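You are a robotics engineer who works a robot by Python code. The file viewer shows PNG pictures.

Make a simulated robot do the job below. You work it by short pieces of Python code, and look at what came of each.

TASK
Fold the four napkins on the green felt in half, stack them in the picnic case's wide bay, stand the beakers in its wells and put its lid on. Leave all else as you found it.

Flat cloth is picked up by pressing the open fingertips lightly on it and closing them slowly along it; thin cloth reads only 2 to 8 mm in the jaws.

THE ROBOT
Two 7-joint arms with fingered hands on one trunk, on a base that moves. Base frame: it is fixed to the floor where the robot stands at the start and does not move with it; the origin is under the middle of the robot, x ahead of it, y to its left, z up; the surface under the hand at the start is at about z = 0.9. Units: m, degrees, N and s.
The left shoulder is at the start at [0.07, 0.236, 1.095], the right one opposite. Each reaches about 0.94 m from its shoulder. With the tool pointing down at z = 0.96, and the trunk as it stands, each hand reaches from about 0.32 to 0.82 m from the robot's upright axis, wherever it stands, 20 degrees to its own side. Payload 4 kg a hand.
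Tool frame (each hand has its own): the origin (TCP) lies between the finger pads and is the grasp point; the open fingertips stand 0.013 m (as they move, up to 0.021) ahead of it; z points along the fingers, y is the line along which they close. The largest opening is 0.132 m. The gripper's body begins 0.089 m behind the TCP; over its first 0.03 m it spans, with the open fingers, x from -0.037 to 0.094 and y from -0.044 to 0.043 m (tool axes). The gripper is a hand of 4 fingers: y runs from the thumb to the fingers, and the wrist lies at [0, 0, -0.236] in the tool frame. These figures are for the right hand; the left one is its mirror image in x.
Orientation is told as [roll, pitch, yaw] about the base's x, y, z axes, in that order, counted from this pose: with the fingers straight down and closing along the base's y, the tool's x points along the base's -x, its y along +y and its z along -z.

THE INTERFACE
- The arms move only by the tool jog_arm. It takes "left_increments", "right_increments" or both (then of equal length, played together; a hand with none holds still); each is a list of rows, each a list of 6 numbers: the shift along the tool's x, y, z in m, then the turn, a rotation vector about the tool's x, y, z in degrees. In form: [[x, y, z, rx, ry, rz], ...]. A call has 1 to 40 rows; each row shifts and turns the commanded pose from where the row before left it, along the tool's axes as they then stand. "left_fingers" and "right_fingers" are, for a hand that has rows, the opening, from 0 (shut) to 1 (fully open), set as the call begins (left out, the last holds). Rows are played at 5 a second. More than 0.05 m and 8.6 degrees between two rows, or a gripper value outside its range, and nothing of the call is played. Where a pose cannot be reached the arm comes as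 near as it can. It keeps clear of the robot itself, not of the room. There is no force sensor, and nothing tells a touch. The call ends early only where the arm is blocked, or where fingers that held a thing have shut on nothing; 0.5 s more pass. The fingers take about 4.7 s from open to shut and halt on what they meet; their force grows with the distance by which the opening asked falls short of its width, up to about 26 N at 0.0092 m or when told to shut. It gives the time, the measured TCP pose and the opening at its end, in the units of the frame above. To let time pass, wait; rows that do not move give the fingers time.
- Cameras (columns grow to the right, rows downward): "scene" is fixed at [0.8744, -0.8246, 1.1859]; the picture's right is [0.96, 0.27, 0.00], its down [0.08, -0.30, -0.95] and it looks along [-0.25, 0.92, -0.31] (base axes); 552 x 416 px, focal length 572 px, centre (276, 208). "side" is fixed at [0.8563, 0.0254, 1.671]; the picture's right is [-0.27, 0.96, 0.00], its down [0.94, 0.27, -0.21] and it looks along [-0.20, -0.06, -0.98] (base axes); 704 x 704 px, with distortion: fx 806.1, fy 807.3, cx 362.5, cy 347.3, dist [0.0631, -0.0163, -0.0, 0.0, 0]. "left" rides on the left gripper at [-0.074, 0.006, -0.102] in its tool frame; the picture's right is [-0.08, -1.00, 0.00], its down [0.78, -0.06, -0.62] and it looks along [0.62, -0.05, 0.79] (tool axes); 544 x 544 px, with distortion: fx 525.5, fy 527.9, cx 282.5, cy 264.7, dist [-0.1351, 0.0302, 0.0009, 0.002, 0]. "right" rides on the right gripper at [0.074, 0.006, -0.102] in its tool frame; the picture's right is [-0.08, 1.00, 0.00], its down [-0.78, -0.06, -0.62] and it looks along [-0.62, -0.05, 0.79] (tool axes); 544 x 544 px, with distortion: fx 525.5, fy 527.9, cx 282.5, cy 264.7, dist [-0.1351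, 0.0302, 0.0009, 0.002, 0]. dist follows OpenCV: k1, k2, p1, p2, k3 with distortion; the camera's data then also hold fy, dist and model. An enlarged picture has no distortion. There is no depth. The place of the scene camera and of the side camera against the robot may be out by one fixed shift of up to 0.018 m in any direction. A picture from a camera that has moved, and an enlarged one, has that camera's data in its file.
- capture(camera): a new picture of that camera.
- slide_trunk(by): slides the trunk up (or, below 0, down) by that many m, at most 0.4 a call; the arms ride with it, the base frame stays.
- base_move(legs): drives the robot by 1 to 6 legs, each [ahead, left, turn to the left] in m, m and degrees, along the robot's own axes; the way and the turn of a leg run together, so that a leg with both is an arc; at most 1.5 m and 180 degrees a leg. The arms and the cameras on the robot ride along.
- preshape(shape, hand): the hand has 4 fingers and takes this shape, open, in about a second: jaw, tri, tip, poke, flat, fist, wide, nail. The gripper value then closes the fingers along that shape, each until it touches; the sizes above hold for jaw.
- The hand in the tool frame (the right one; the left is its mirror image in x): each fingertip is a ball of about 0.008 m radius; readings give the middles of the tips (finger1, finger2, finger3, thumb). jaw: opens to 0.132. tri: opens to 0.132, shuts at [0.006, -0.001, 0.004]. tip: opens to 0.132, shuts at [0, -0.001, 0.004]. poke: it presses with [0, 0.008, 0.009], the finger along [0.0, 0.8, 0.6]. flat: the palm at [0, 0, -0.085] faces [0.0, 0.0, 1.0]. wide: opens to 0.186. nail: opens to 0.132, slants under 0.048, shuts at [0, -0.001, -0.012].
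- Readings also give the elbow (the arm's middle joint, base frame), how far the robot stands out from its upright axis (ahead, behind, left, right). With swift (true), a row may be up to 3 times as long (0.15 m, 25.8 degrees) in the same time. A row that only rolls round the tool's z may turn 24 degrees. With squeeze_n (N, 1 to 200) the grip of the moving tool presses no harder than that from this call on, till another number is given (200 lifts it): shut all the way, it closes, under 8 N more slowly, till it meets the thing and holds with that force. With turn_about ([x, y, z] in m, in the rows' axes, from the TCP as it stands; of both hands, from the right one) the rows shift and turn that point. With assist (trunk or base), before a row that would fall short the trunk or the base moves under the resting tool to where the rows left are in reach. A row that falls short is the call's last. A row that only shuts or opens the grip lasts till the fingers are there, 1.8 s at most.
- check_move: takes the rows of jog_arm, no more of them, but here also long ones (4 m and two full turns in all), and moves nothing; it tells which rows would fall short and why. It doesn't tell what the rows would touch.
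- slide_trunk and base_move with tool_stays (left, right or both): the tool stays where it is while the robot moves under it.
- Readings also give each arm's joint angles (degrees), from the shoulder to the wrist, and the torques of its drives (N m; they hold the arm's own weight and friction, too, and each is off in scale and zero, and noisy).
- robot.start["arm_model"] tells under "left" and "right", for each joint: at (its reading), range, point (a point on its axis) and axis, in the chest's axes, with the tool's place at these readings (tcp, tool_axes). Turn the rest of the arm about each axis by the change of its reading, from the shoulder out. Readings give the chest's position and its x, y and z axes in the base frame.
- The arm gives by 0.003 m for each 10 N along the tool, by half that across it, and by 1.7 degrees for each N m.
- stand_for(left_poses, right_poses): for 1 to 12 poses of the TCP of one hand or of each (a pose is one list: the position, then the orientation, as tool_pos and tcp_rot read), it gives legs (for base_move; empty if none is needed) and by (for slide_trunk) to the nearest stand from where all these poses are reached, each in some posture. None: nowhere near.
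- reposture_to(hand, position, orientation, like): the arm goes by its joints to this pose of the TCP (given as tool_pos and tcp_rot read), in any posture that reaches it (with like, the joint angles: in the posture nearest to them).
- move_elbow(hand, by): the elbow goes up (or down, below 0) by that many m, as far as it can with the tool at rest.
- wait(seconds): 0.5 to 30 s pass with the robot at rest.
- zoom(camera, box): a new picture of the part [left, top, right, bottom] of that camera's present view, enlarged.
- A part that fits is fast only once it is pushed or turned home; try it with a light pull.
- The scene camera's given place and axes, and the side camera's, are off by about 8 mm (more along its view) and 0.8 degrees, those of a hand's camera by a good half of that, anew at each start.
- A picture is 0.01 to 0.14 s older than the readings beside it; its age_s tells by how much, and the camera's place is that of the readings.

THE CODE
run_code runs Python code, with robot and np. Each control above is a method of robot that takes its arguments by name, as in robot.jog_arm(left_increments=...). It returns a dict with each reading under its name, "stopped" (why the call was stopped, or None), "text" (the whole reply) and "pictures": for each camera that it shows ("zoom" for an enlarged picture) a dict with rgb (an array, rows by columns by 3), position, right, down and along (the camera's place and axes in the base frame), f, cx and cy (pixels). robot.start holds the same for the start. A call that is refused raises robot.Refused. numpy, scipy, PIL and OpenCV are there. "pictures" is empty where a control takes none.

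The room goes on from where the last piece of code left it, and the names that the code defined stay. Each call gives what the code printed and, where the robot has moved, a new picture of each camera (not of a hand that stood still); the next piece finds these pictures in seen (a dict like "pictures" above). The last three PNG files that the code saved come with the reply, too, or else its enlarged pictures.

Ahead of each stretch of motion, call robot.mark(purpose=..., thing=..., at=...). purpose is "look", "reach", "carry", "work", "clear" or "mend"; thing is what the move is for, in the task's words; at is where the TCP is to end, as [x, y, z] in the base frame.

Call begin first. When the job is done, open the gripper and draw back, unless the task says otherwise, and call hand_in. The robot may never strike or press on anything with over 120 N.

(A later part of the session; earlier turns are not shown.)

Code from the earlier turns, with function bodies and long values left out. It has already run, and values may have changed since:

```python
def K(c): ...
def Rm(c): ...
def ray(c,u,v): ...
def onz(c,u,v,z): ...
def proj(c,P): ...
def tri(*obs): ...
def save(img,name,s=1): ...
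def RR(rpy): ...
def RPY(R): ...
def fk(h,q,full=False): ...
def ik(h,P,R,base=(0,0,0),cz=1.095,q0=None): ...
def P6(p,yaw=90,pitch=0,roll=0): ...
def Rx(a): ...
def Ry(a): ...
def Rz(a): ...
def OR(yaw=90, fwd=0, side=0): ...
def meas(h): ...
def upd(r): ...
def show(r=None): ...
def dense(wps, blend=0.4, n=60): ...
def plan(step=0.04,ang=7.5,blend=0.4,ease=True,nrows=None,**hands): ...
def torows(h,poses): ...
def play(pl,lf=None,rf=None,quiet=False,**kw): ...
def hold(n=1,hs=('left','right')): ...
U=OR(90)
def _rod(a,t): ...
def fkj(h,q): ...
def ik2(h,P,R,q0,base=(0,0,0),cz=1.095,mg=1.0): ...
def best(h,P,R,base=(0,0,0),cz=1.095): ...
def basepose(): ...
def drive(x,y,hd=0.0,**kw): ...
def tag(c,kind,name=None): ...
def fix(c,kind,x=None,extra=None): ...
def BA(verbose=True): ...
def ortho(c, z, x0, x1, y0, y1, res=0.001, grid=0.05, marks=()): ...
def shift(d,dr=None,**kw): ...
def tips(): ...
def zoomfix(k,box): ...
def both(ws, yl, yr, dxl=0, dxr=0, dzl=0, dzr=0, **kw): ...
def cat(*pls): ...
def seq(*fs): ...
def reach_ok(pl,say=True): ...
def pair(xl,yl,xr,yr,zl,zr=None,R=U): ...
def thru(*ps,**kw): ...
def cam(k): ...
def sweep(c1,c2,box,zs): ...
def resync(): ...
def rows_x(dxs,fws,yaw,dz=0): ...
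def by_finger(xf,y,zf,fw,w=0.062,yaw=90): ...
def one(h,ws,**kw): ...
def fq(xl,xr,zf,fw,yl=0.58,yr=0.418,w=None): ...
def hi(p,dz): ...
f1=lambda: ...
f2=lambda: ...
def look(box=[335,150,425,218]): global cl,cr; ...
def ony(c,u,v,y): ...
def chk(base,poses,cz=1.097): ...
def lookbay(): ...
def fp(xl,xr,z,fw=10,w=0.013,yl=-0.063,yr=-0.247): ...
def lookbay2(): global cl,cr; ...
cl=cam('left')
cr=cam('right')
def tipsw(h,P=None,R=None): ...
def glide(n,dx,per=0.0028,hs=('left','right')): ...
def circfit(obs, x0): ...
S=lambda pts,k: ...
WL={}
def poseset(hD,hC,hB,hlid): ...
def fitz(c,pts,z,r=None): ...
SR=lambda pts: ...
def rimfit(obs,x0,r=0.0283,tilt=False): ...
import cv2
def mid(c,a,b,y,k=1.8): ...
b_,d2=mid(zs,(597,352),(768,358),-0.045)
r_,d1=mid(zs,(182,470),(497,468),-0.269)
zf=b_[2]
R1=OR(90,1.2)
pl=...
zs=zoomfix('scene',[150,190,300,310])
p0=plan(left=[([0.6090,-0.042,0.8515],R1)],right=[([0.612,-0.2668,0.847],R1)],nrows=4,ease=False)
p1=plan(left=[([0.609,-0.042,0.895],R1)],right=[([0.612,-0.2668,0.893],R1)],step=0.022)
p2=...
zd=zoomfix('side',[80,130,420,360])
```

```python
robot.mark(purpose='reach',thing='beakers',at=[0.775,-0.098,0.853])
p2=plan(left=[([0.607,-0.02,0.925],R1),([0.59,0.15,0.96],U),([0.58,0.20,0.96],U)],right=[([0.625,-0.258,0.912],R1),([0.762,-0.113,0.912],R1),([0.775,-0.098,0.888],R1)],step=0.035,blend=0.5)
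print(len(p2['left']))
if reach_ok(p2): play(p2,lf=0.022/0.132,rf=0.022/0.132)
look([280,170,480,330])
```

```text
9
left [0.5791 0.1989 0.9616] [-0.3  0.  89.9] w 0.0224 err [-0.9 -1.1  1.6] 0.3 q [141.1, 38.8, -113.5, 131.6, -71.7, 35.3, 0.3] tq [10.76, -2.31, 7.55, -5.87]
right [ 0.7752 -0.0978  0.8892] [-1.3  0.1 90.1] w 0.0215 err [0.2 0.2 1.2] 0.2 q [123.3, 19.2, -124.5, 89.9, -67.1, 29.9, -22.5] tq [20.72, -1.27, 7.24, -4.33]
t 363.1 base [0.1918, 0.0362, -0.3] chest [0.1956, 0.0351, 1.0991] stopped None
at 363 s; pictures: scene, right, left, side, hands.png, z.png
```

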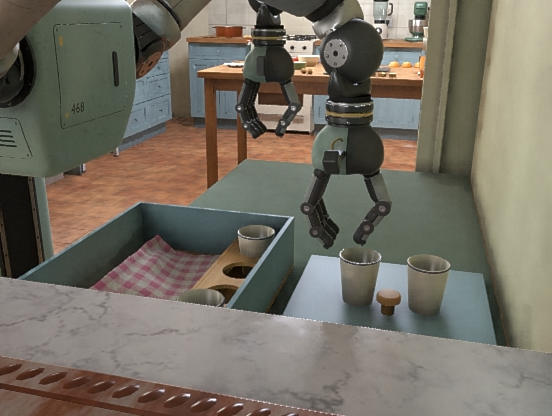

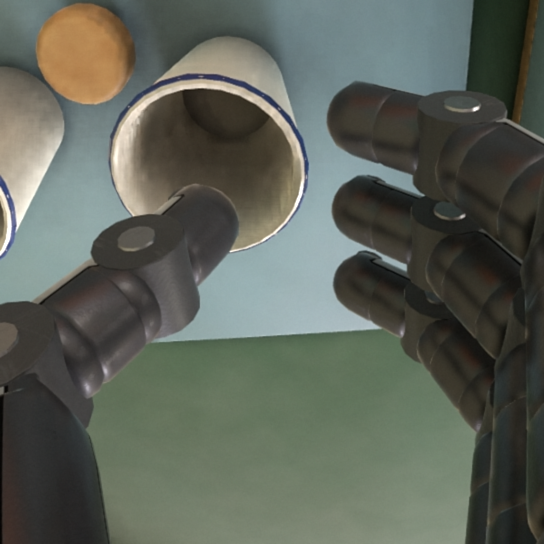

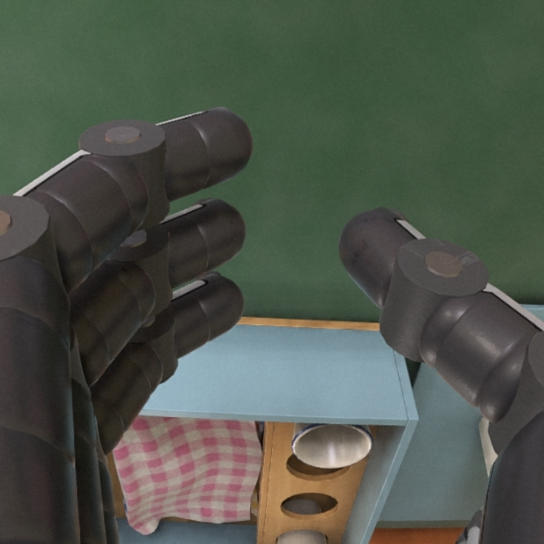

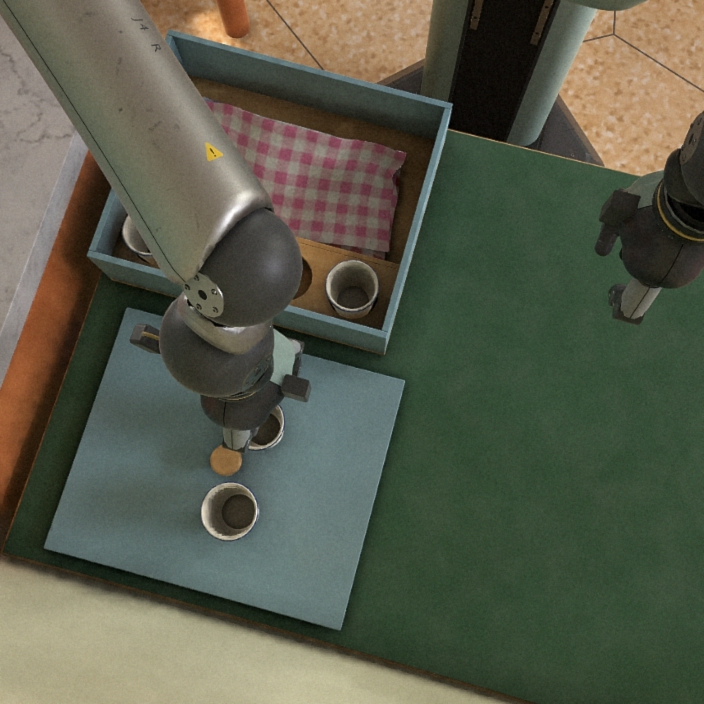

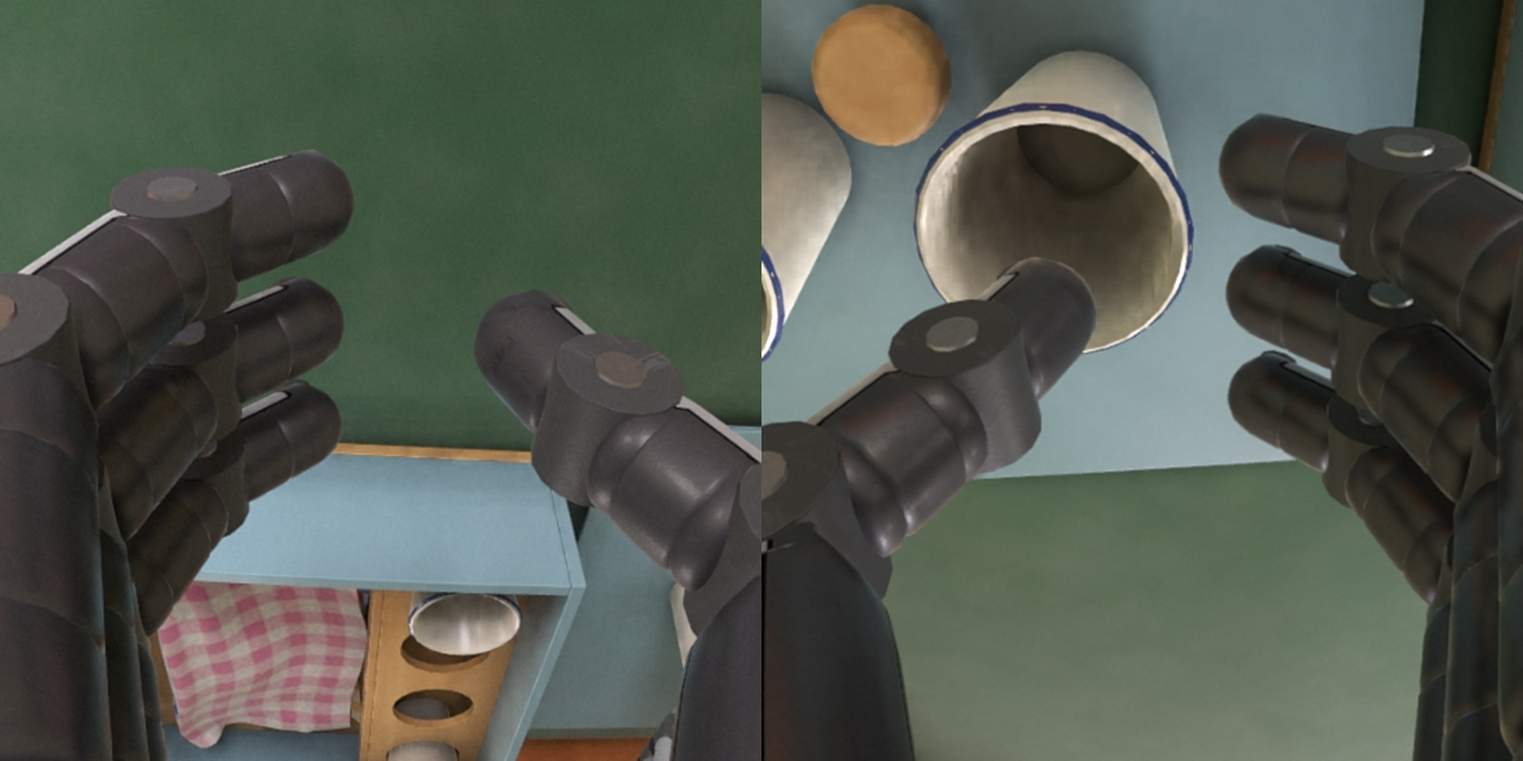

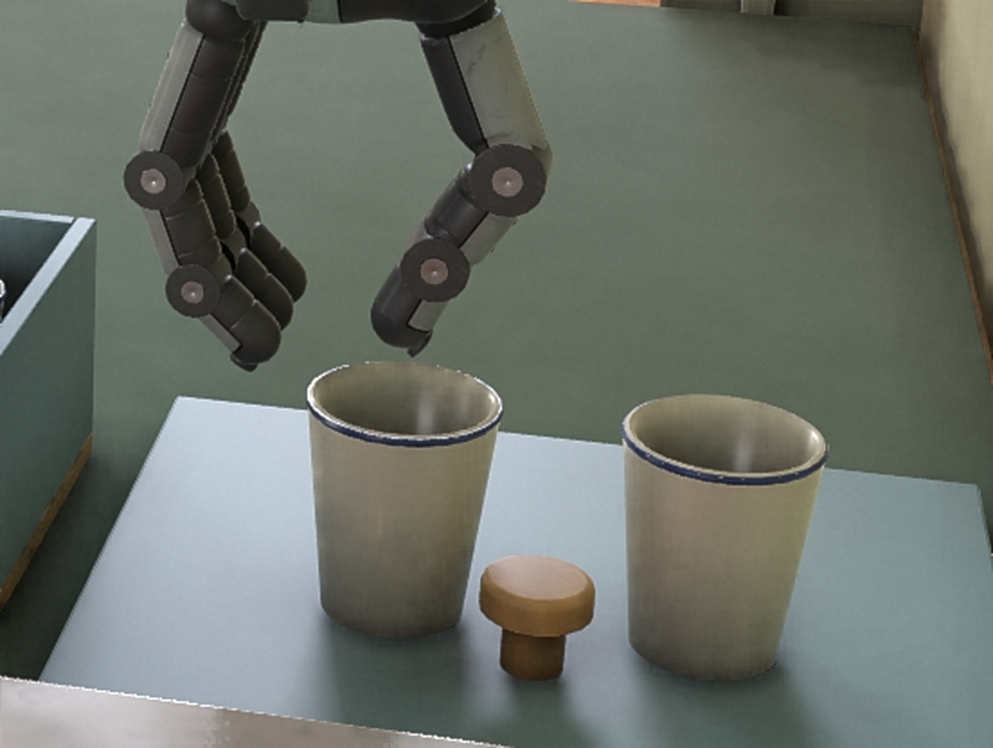

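```python
pR=SR([(915,225),(925,175),(975,120),(1035,104),(1110,118),(1170,168),(1194,232),(1175,300),(1125,343),(935,285)])
fb=rimfit([(cr,pR)],[0.8,-0.1,0.862]);print(fb)
print('knob',fitz(cr,SR([(811,70),(880,4),(951,72),(885,146)]),0.823))
c=fb[0]
P=np.array([c[0]-0.0207,c[1]+0.0035,0.853]);print(P)
assert abs(P[0]-0.775)<0.004 and abs(P[1]+0.098)<0.004
play(one('right',[(P,R1)],step=0.015),quiet=True)
play(hold(3,('right',)),rf=0.0,squeeze_n=18)
tips()
robot.mark(purpose='carry',thing='beakers',at=[0.612,-0.192,0.846])
pl=one('right',[(P+[0,0,0.035],R1),([0.76,-0.107,0.948],R1),([0.614,-0.191,0.952],R1),([0.6118,-0.1925,0.92],R1),([0.6118,-0.1925,0.894],R1)],step=0.028,blend=0.4)
print([(round(float(p[0][0]),3),round(float(p[0][1]),3),round(float(p[0][2]),3)) for p in pl['right']])
if reach_ok(pl): play(pl)
zd=zoomfix('side',[80,130,420,360]);save(np.clip(zd['rgb']*1.3,0,255),'side.png',1.5)
look([150,190,300,310]);zs=zoomfix('scene',[150,190,300,310])
```

```text
(array([ 0.7954, -0.1008,  0.861 ]), np.float64(0.15))
knob (array([ 0.8377, -0.1271,  0.0169]), np.float64(0.0001))
[ 0.7747 -0.0973  0.853 ]
left [0.5791 0.1995 0.9609] [-0.2  0.  89.9] w 0.0224 err [-0.9 -0.5  0.9] 0.2 q [141.0, 38.8, -113.5, 131.6, -71.7, 35.2, 0.3] tq [11.0, -1.93, 7.94, -5.55]
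right [ 0.7748 -0.0979  0.8539] [-1.2  0.1 90.2] w 0.0 err [ 0.1 -0.6  0.9] 0.2 q [119.7, 19.5, -125.0, 90.6, -65.0, 26.3, -21.5] tq [20.82, -1.28, 7.69, -3.87]
t 366.2 base [0.1918, 0.0362, -0.3] chest [0.1957, 0.0353, 1.0991] stopped None
left [[0.0186, 0.0052], [0.0192, 0.005], [0.0196, 0.0049], [-0.0209, 0.003]]
right [[0.0009, 0.002], [0.0081, 0.0058], [0.0, 0.0015], [-0.0057, 0.0019]]
[(0.775, -0.097, 0.867), (0.773, -0.099, 0.895), (0.767, -0.103, 0.921), (0.751, -0.112, 0.941), (0.727, -0.126, 0.947), (0.703, -0.14, 0.95), (0.679, -0.153, 0.95), (0.655, -0.167, 0.951), (0.631, -0.181, 0.949), (0.613, -0.192, 0.936), (0.612, -0.193, 0.908), (0.612, -0.193, 0.894)]
left [0.5789 0.1991 0.9611] [-0.2 -0.1 89.9] w 0.0224 err [-1.1 -0.9  1.1] 0.2 q [140.9, 38.8, -113.6, 131.5, -71.7, 35.1, 0.2] tq [11.77, -1.6, 8.44, -5.83]
right [ 0.612  -0.1934  0.8947] [-1.1  0.1 90.1] w 0.0 err [ 0.2 -0.9  0.7] 0.2 q [135.7, 46.2, -124.2, 129.8, -71.3, 22.5, -11.9] tq [14.22, -5.67, 7.69, -3.03]
t 369.1 base [0.1918, 0.0362, -0.3] chest [0.195, 0.0345, 1.0994] stopped None
at 369 s; pictures: scene, right, side, side.png, hands.png, z.png
```

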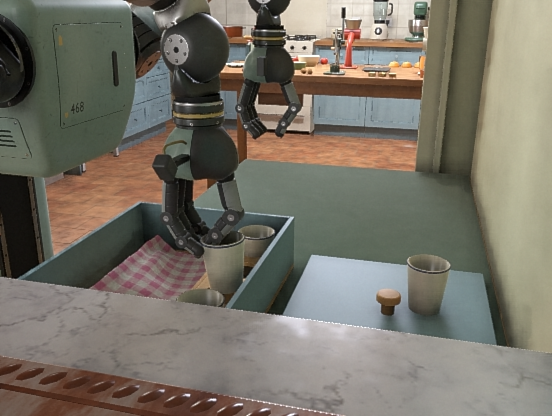

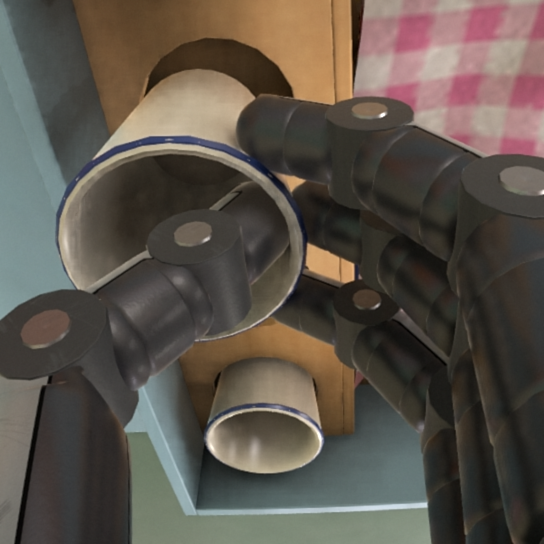

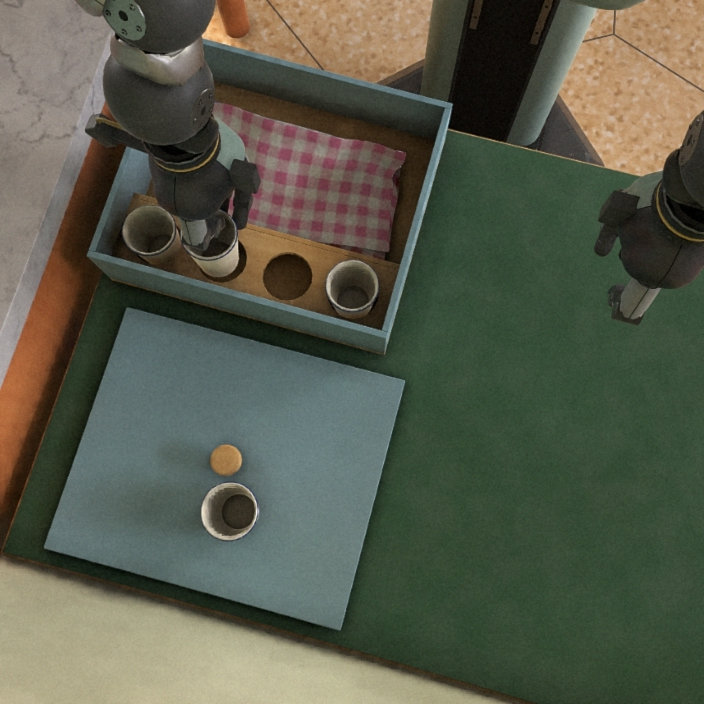

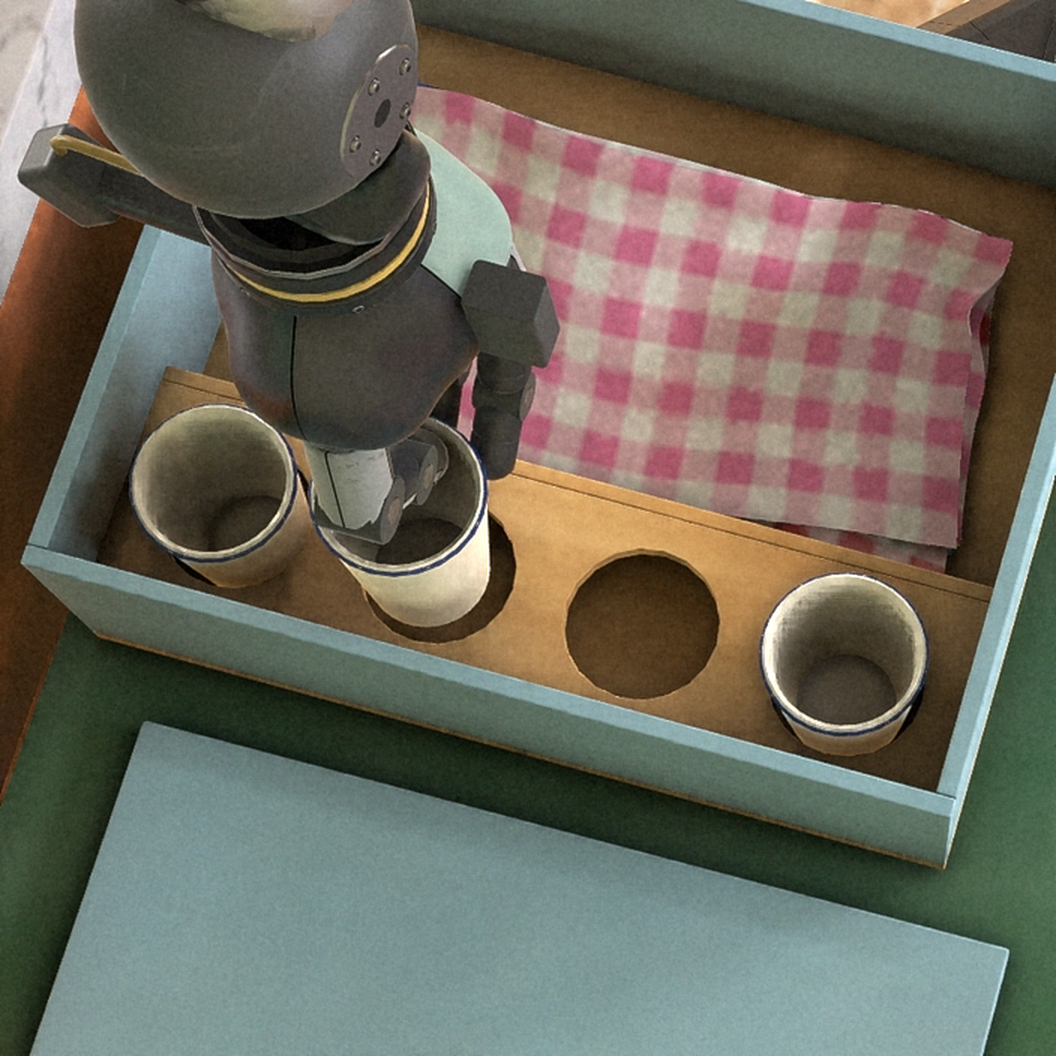

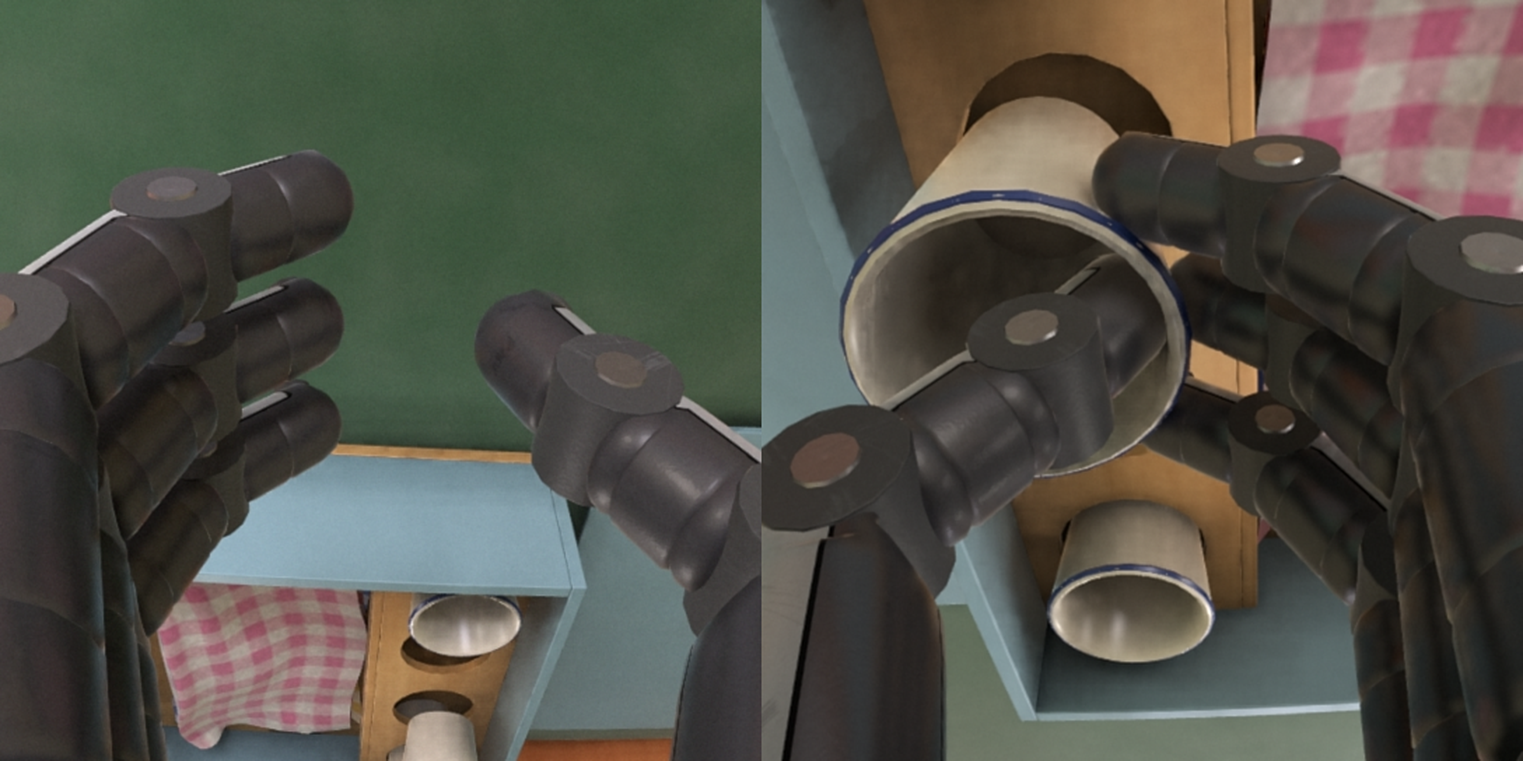

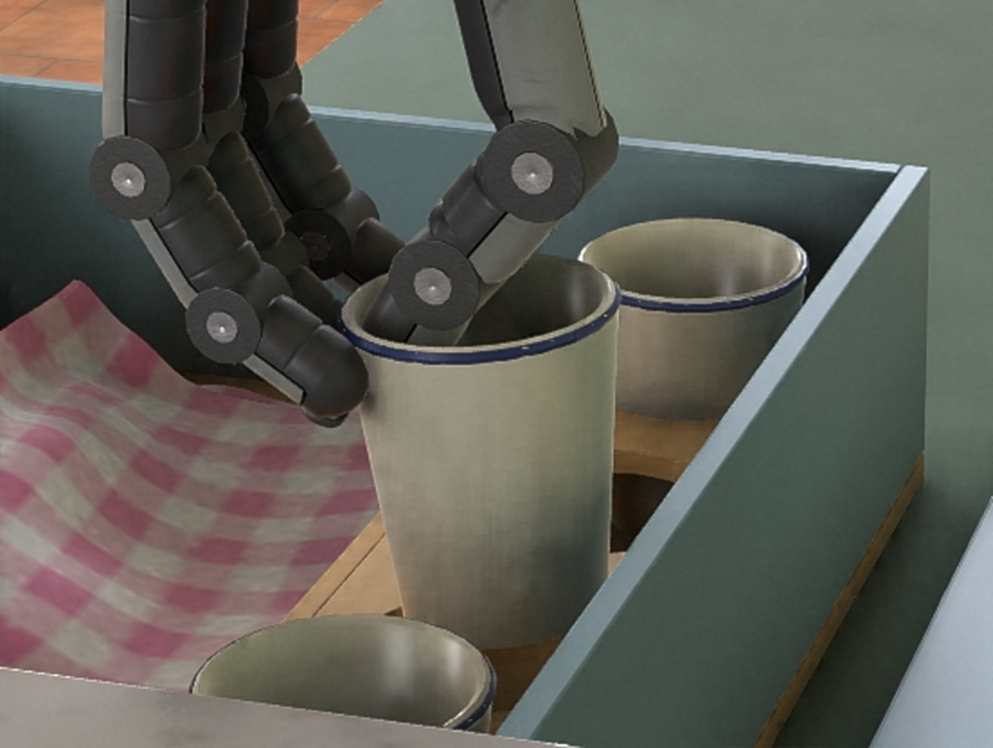

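```python
r_,d1=mid(zs,(341,322),(621,297),-0.195);b_,d2=mid(zs,(404,615),(608,600),-0.195);ax=r_-b_;print('rim',r_.round(4),'foot',b_.round(4),d1,d2,np.degrees(np.arctan2(ax[0],ax[2])))
pR=SR([(840,315),(858,255),(920,208),(1000,191),(1090,207),(1160,262),(1191,345),(1170,415),(1120,457),(1050,478),(860,390)])
print(rimfit([(cr,pR)],[0.63,-0.197,0.905],tilt=True))
print('side rim',rimfit([(zd,S([(315,530),(345,563),(400,576),(460,552),(487,495),(470,440)],1.5)),(zs,S([(341,322),(621,297),(470,358)],1.8))],[0.63,-0.195,0.903],tilt=True))
zf=0.838
print('side foot',fitz(zd,S([(390,615),(430,627),(470,610),(491,565)],1.5),zf,0.0205),WL['W3'].round(4))
print('hand: well',fitz(cr,SR([(963,135),(990,82),(1065,53),(1140,77),(1171,128)]),0.824,0.0272),'foot',fitz(cr,SR([(975,125),(1000,104),(1040,96),(1080,104),(1112,130)]),zf-0.002,0.0205))
```

```text
rim [ 0.6311 -0.195   0.9045] foot [ 0.6353 -0.195   0.8389] 0.06103319654006373 0.04578881360980868 -3.6759015201489564
(array([ 0.6332, -0.1965,  0.9043, -3.1076,  0.3536]), np.float64(0.31))
side rim (array([ 0.631 , -0.1941,  0.9051, -0.5981, -1.3823]), np.float64(0.32))
side foot (array([ 0.635 , -0.1941]), np.float64(0.0004)) [ 0.6305 -0.1947  0.0273]
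hand: well (array([ 0.6339, -0.1959]), np.float64(0.0006)) foot (array([ 0.6383, -0.1967]), np.float64(0.0002))
at 369 s; pictures: none, as the robot has not moved
```

```python
Rm2=OR(90,-2)
play(one('right',[([0.6106,-0.1925,0.886],Rm2),([0.6106,-0.1925,0.8468],Rm2)],step=0.01,ang=2))
tips()
cr=cam('right');save(cr['rgb'],'r0.png',1.0)
robot.mark(purpose='clear',thing='beakers',at=[0.6106,-0.1925,0.895])
play(hold(4,('right',)),rf=0.018/0.132,quiet=True)
robot.mark(purpose='reach',thing='beakers',at=[0.8645,-0.097,0.853])
pl=one('right',[([0.6106,-0.1925,0.885],Rm2),([0.625,-0.187,0.915],U),([0.845,-0.104,0.915],U),([0.864,-0.097,0.888],U)],step=0.035,blend=0.45)
print([(round(float(p[0][0]),3),round(float(p[0][1]),3),round(float(p[0][2]),3)) for p in pl['right']])
if reach_ok(pl): play(pl,rf=0.021/0.132)
look([280,170,480,330])
```

```text
left [0.579  0.1992 0.9612] [-0.3 -0.1 89.9] w 0.0224 err [-1.  -0.8  1.2] 0.3 q [140.9, 38.8, -113.6, 131.5, -71.7, 35.1, 0.2] tq [11.39, -1.85, 7.91, -5.54]
right [ 0.6108 -0.1935  0.8488] [ 2.   0.1 90.2] w 0.0 err [ 0.2 -1.   2. ] 0.2 q [128.9, 45.0, -126.1, 127.7, -69.0, 18.6, -13.0] tq [13.17, -4.98, 6.5, -1.9]
t 370.8 base [0.1918, 0.0362, -0.3] chest [0.195, 0.0346, 1.0995] stopped None
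left [[0.0186, 0.0052], [0.0192, 0.005], [0.0196, 0.0049], [-0.0209, 0.003]]
right [[0.0002, 0.0028], [0.0085, 0.0062], [0.0006, 0.0027], [-0.0074, 0.0035]]
[(0.611, -0.193, 0.863), (0.616, -0.191, 0.896), (0.641, -0.181, 0.911), (0.672, -0.169, 0.914), (0.703, -0.158, 0.915), (0.734, -0.146, 0.915), (0.764, -0.134, 0.915), (0.795, -0.123, 0.914), (0.826, -0.111, 0.912), (0.855, -0.1, 0.901), (0.864, -0.097, 0.888)]
left [0.5792 0.2    0.9609] [-0.3  0.  89.9] w 0.0224 err [-0.8  0.   0.9] 0.3 q [141.1, 38.8, -113.5, 131.6, -71.7, 35.3, 0.2] tq [10.71, -2.69, 7.86, -5.98]
right [ 0.8649 -0.0968  0.8885] [ 0.1  0.  89.8] w 0.0195 err [0.9 0.2 0.5] 0.2 q [116.7, 5.1, -133.4, 58.2, -68.8, 43.4, -38.7] tq [24.1, -0.18, 4.31, -5.52]
t 375.8 base [0.1918, 0.0362, -0.3] chest [0.1958, 0.0356, 1.0988] stopped None
at 376 s; pictures: scene, right, side, r0.png, hands.png, z.png
```

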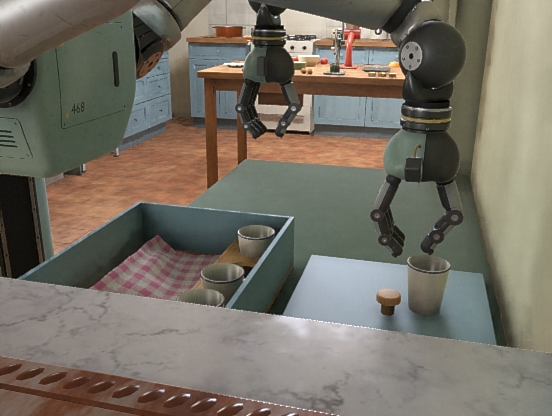

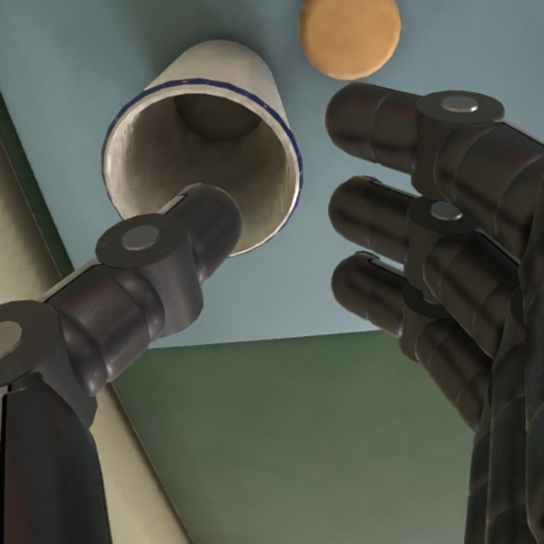

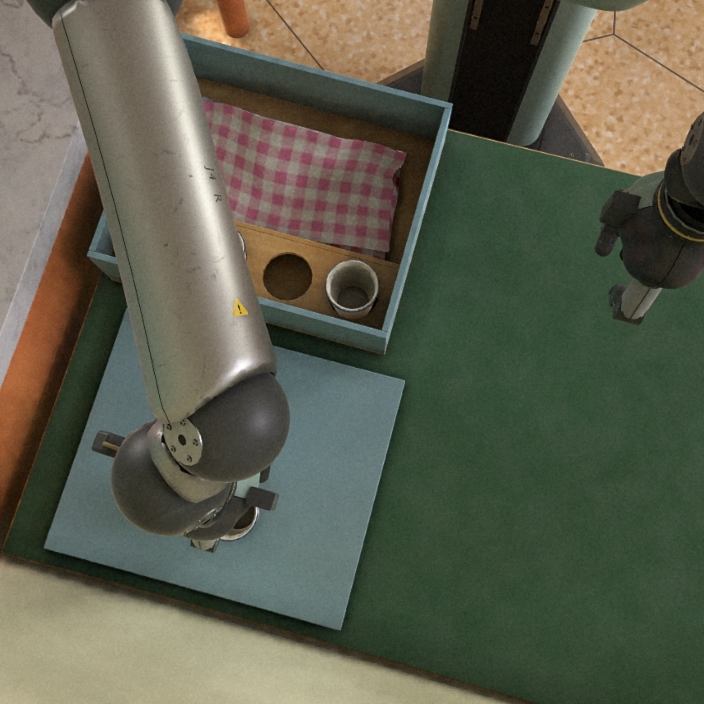

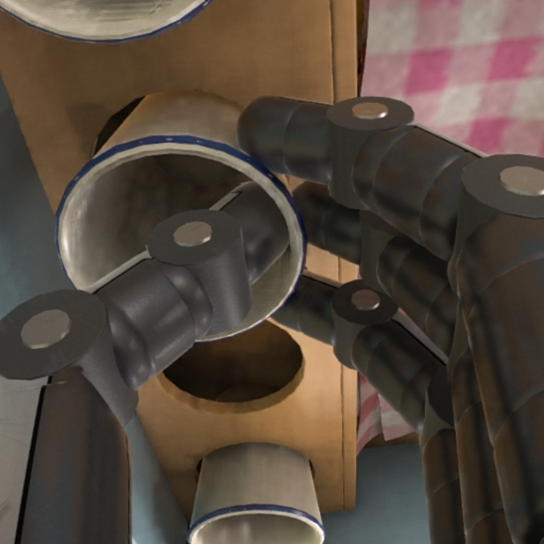

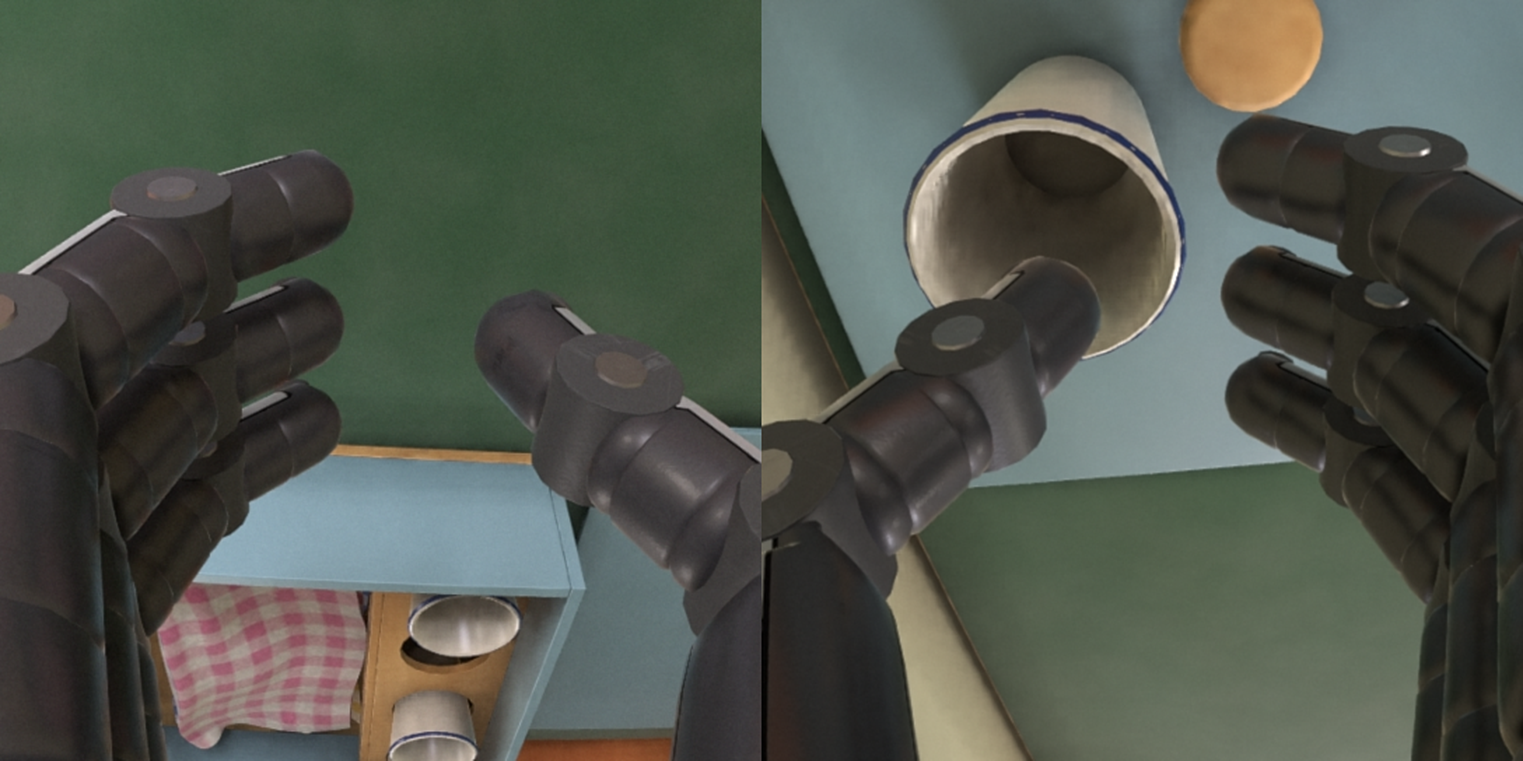

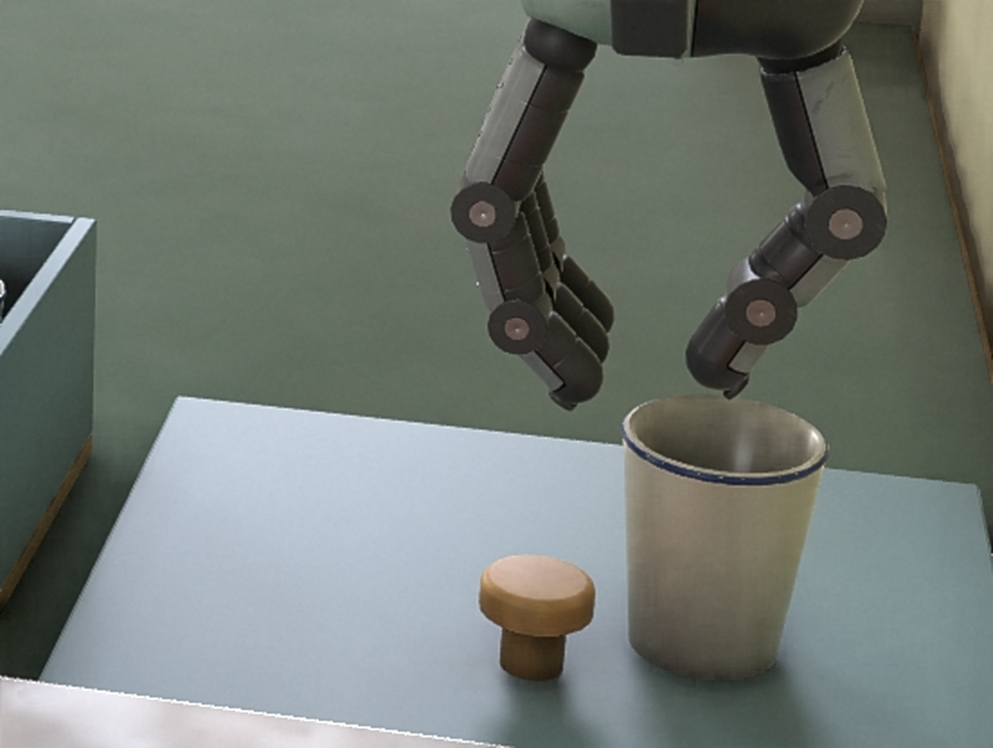

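```python
pR=SR([(904,230),(915,180),(965,126),(1025,110),(1100,125),(1160,172),(1186,240),(1168,305),(1118,348),(922,288)])
fb=rimfit([(cr,pR)],[0.88,-0.1,0.862]);print(fb)
print('knob',fitz(cr,SR([(1180,35),(1250,111),(1323,35),(1200,88),(1303,88)]),0.823))
c=fb[0]
P=np.array([c[0]-0.0215,c[1]+0.0035,0.853]);print(P)
assert abs(P[0]-0.8645)<0.004 and abs(P[1]+0.097)<0.004
Rm1=OR(90,-1)
play(one('right',[(P,Rm1)],step=0.015),quiet=True)
play(hold(3,('right',)),rf=0.0,squeeze_n=18)
tips()
robot.mark(purpose='carry',thing='beakers',at=[0.610,-0.118,0.847])
pl=one('right',[(P+[0,0,0.035],Rm1),([0.84,-0.100,0.948],Rm1),([0.613,-0.118,0.952],Rm2),([0.610,-0.1183,0.92],Rm2),([0.610,-0.1183,0.894],Rm2)],step=0.028,blend=0.4)
print([(round(float(p[0][0]),3),round(float(p[0][1]),3),round(float(p[0][2]),3)) for p in pl['right']])
if reach_ok(pl): play(pl)
zd=zoomfix('side',[80,130,420,360]);save(np.clip(zd['rgb']*1.3,0,255),'side.png',1.5)
look([150,190,300,310]);zs=zoomfix('scene',[150,190,300,310])
```

```text
(array([ 0.8857, -0.0995,  0.8616]), np.float64(0.18))
knob (array([ 0.8395, -0.1267,  0.0159]), np.float64(0.0004))
[ 0.8642 -0.096   0.853 ]
left [0.5791 0.2    0.9609] [-0.2  0.  89.9] w 0.0224 err [-0.9  0.   0.9] 0.2 q [141.1, 38.8, -113.5, 131.6, -71.7, 35.3, 0.3] tq [11.57, -2.05, 8.04, -5.55]
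right [ 0.8647 -0.0959  0.8541] [ 0.9 -0.2 89.8] w 0.0 err [0.5 0.1 1.1] 0.3 q [113.2, 5.2, -133.2, 57.7, -67.0, 41.5, -37.9] tq [24.36, -0.09, 5.45, -5.2]
t 378.7 base [0.1918, 0.0362, -0.3] chest [0.1958, 0.0356, 1.0988] stopped None
left [[0.0186, 0.0052], [0.0192, 0.005], [0.0196, 0.0049], [-0.0209, 0.003]]
right [[0.0015, 0.0017], [0.0105, 0.0067], [0.002, 0.0025], [-0.0046, 0.0021]]
[(0.864, -0.096, 0.866), (0.861, -0.096, 0.892), (0.853, -0.098, 0.917), (0.837, -0.1, 0.936), (0.812, -0.102, 0.944), (0.786, -0.104, 0.948), (0.76, -0.106, 0.949), (0.734, -0.108, 0.95), (0.708, -0.111, 0.95), (0.681, -0.113, 0.951), (0.655, -0.115, 0.95), (0.629, -0.117, 0.948), (0.611, -0.118, 0.933), (0.61, -0.118, 0.907), (0.61, -0.118, 0.894)]
left [0.5789 0.1994 0.9611] [-0.3  0.  89.9] w 0.0224 err [-1.1 -0.6  1.1] 0.3 q [141.0, 38.8, -113.6, 131.5, -71.7, 35.2, 0.2] tq [11.04, -1.82, 7.67, -5.98]
right [ 0.6099 -0.1189  0.8949] [ 2.  -0.2 89.7] w 0.0 err [-0.1 -0.6  0.9] 0.4 q [132.1, 34.2, -119.7, 126.0, -66.5, 27.0, -1.7] tq [14.67, -3.6, 7.85, -3.2]
t 382.3 base [0.1918, 0.0362, -0.3] chest [0.195, 0.035, 1.0993] stopped None
at 382 s; pictures: scene, right, side, side.png, hands.png, z.png
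```

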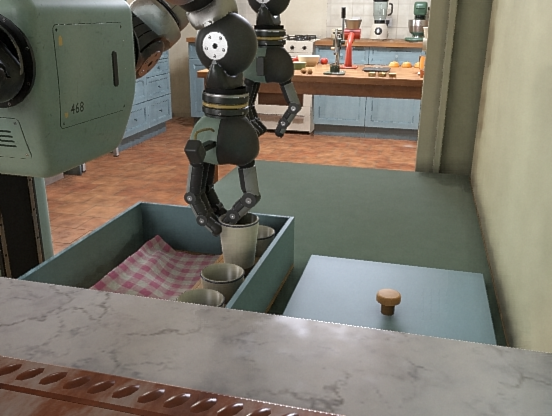

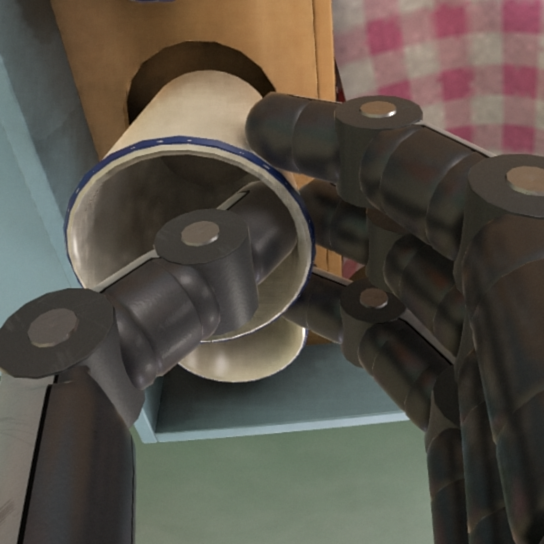

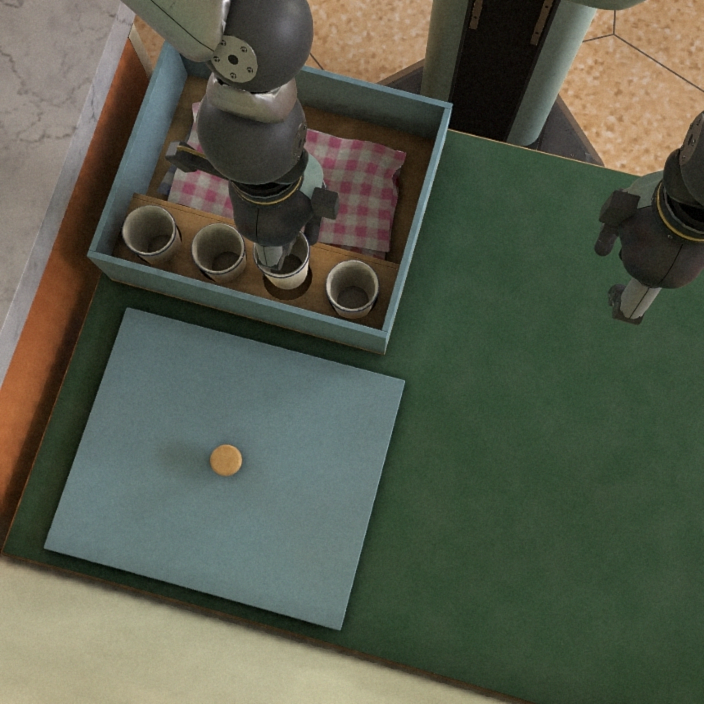

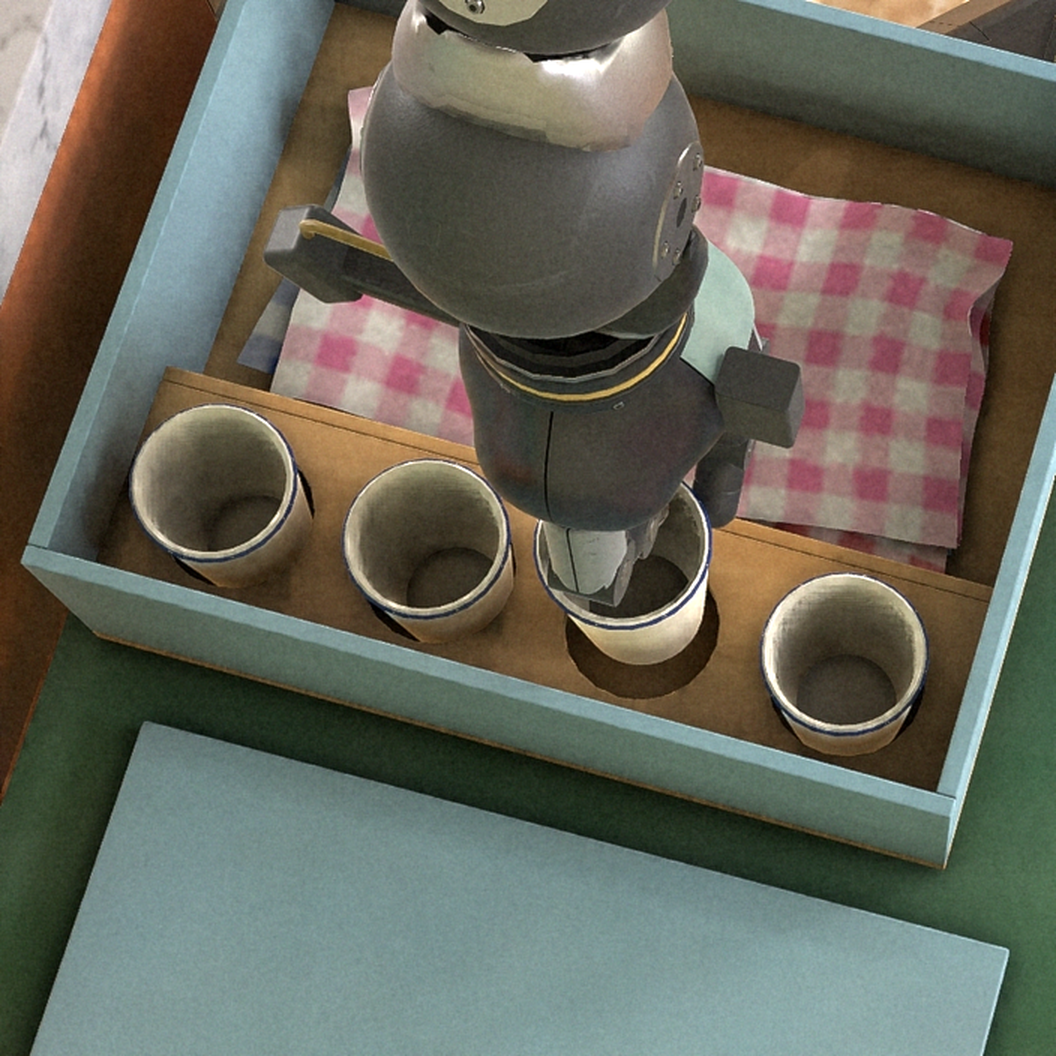

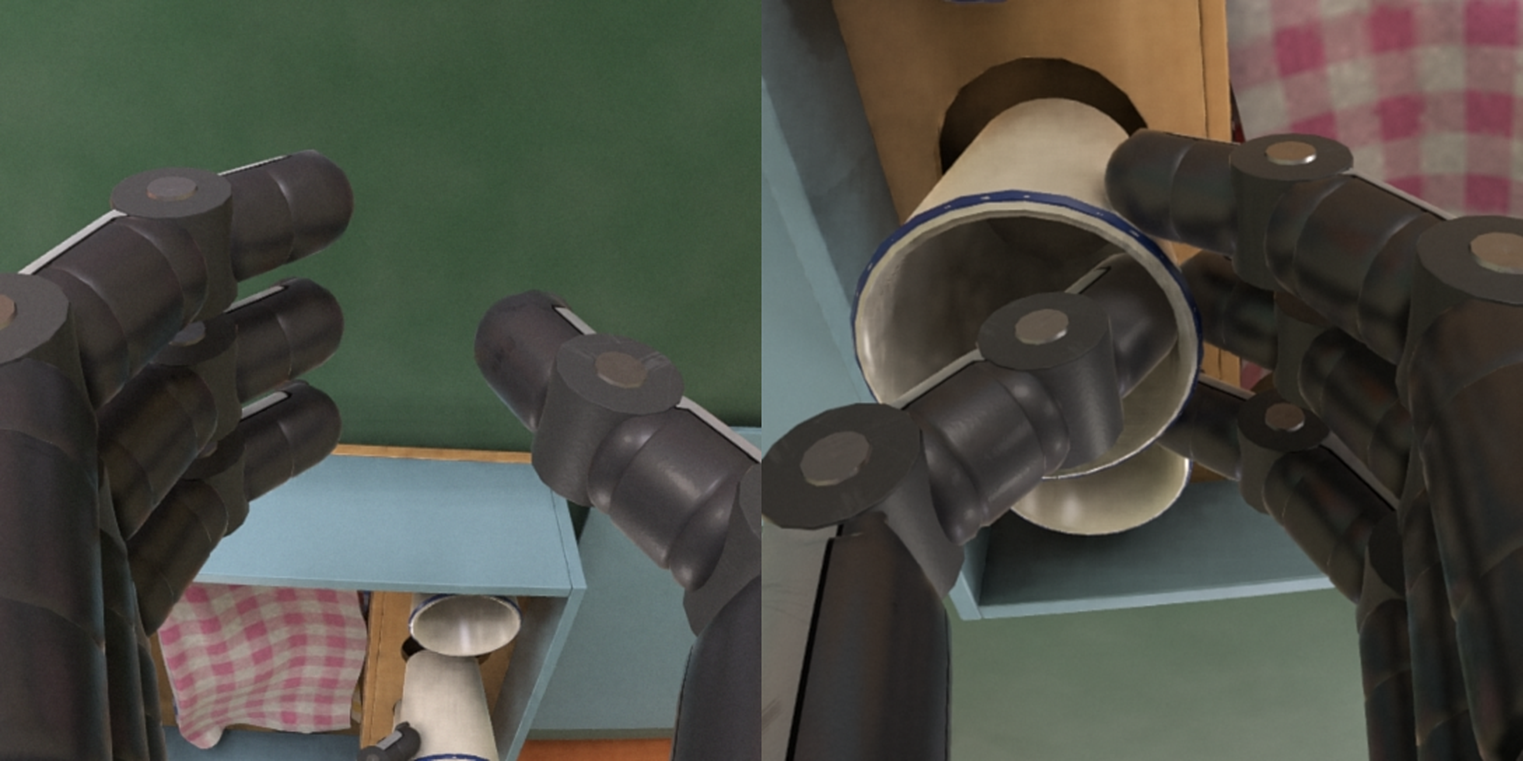

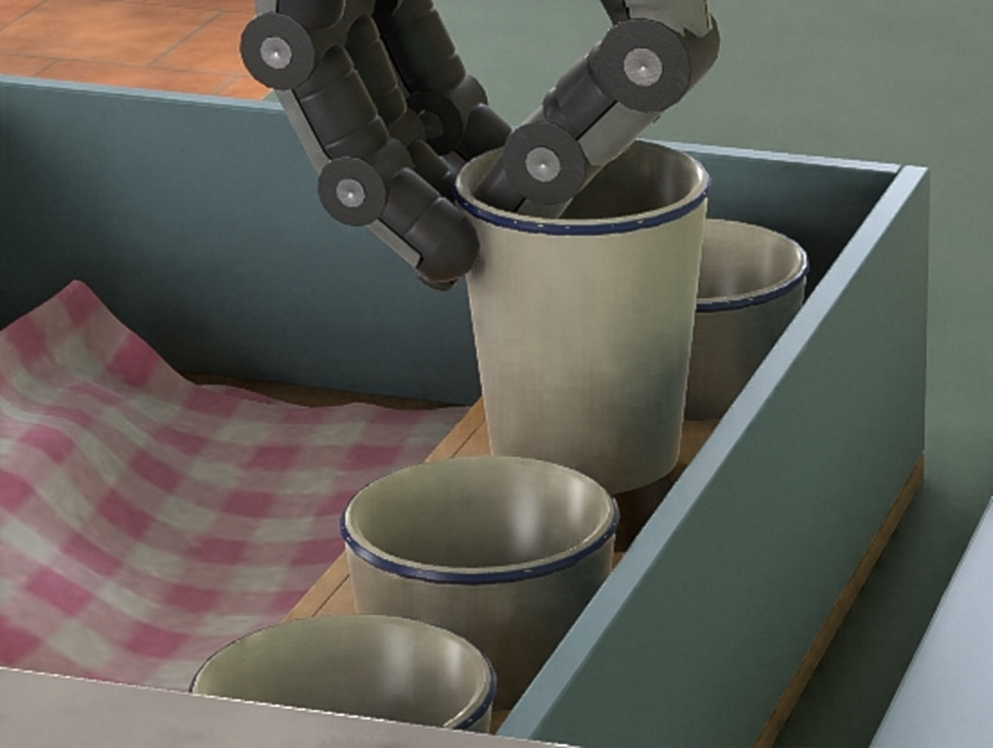

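```python
r_,d1=mid(zs,(455,190),(711,184),-0.12);b_,d2=mid(zs,(493,462),(679,460),-0.12);ax=r_-b_;print('rim',r_.round(4),'foot',b_.round(4),d1,d2,np.degrees(np.arctan2(ax[0],ax[2])))
pR=SR([(851,315),(868,258),(930,208),(1010,191),(1100,205),(1170,260),(1203,345),(1182,415),(1130,458),(1060,478),(868,385)])
print(rimfit([(cr,pR)],[0.63,-0.12,0.905],tilt=True))
zf=0.837
print('side foot',fitz(zd,S([(600,650),(640,664),(680,650),(703,610)],1.5),zf,0.0205),WL['W2'].round(4))
print('hand: well',fitz(cr,SR([(938,150),(960,90),(1040,57),(1112,80),(1147,125)]),0.824,0.0272),'foot',fitz(cr,SR([(985,128),(1010,106),(1050,98),(1092,106),(1125,132)]),zf-0.002,0.0205))
ims=[];ZC={}
for n,(u,v) in dict(lNR=(127,308),lNL=(404,380),lFL=(341,629),lFR=(45,548),cNR=(169,32),cNL=(452,104),cFL=(387,336),cFR=(88,256)).items():
    ZC[n]=zoomfix('side',[u-25,max(v-25,0),u+25,v+25]);ims.append(cv2.resize(np.clip(ZC[n]['rgb']*1.4,0,255).astype(np.uint8),(352,352),interpolation=cv2.INTER_AREA))
save(np.vstack([np.hstack(ims[:4]),np.hstack(ims[4:])]),'corners.png',1.0)
```

```text
rim [ 0.6266 -0.12    0.9033] foot [ 0.6267 -0.12    0.8375] 0.05984439538611308 0.04475779967372296 -0.08639038607187136
(array([ 0.6294, -0.1224,  0.9035,  0.5486,  0.502 ]), np.float64(0.37))
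side foot (array([ 0.6271, -0.1203]), np.float64(0.0004)) [ 0.6299 -0.1208  0.0272]
hand: well (array([ 0.6335, -0.1214]), np.float64(0.0003)) foot (array([ 0.6302, -0.1216]), np.float64(0.0002))
at 382 s; pictures: corners.png
```

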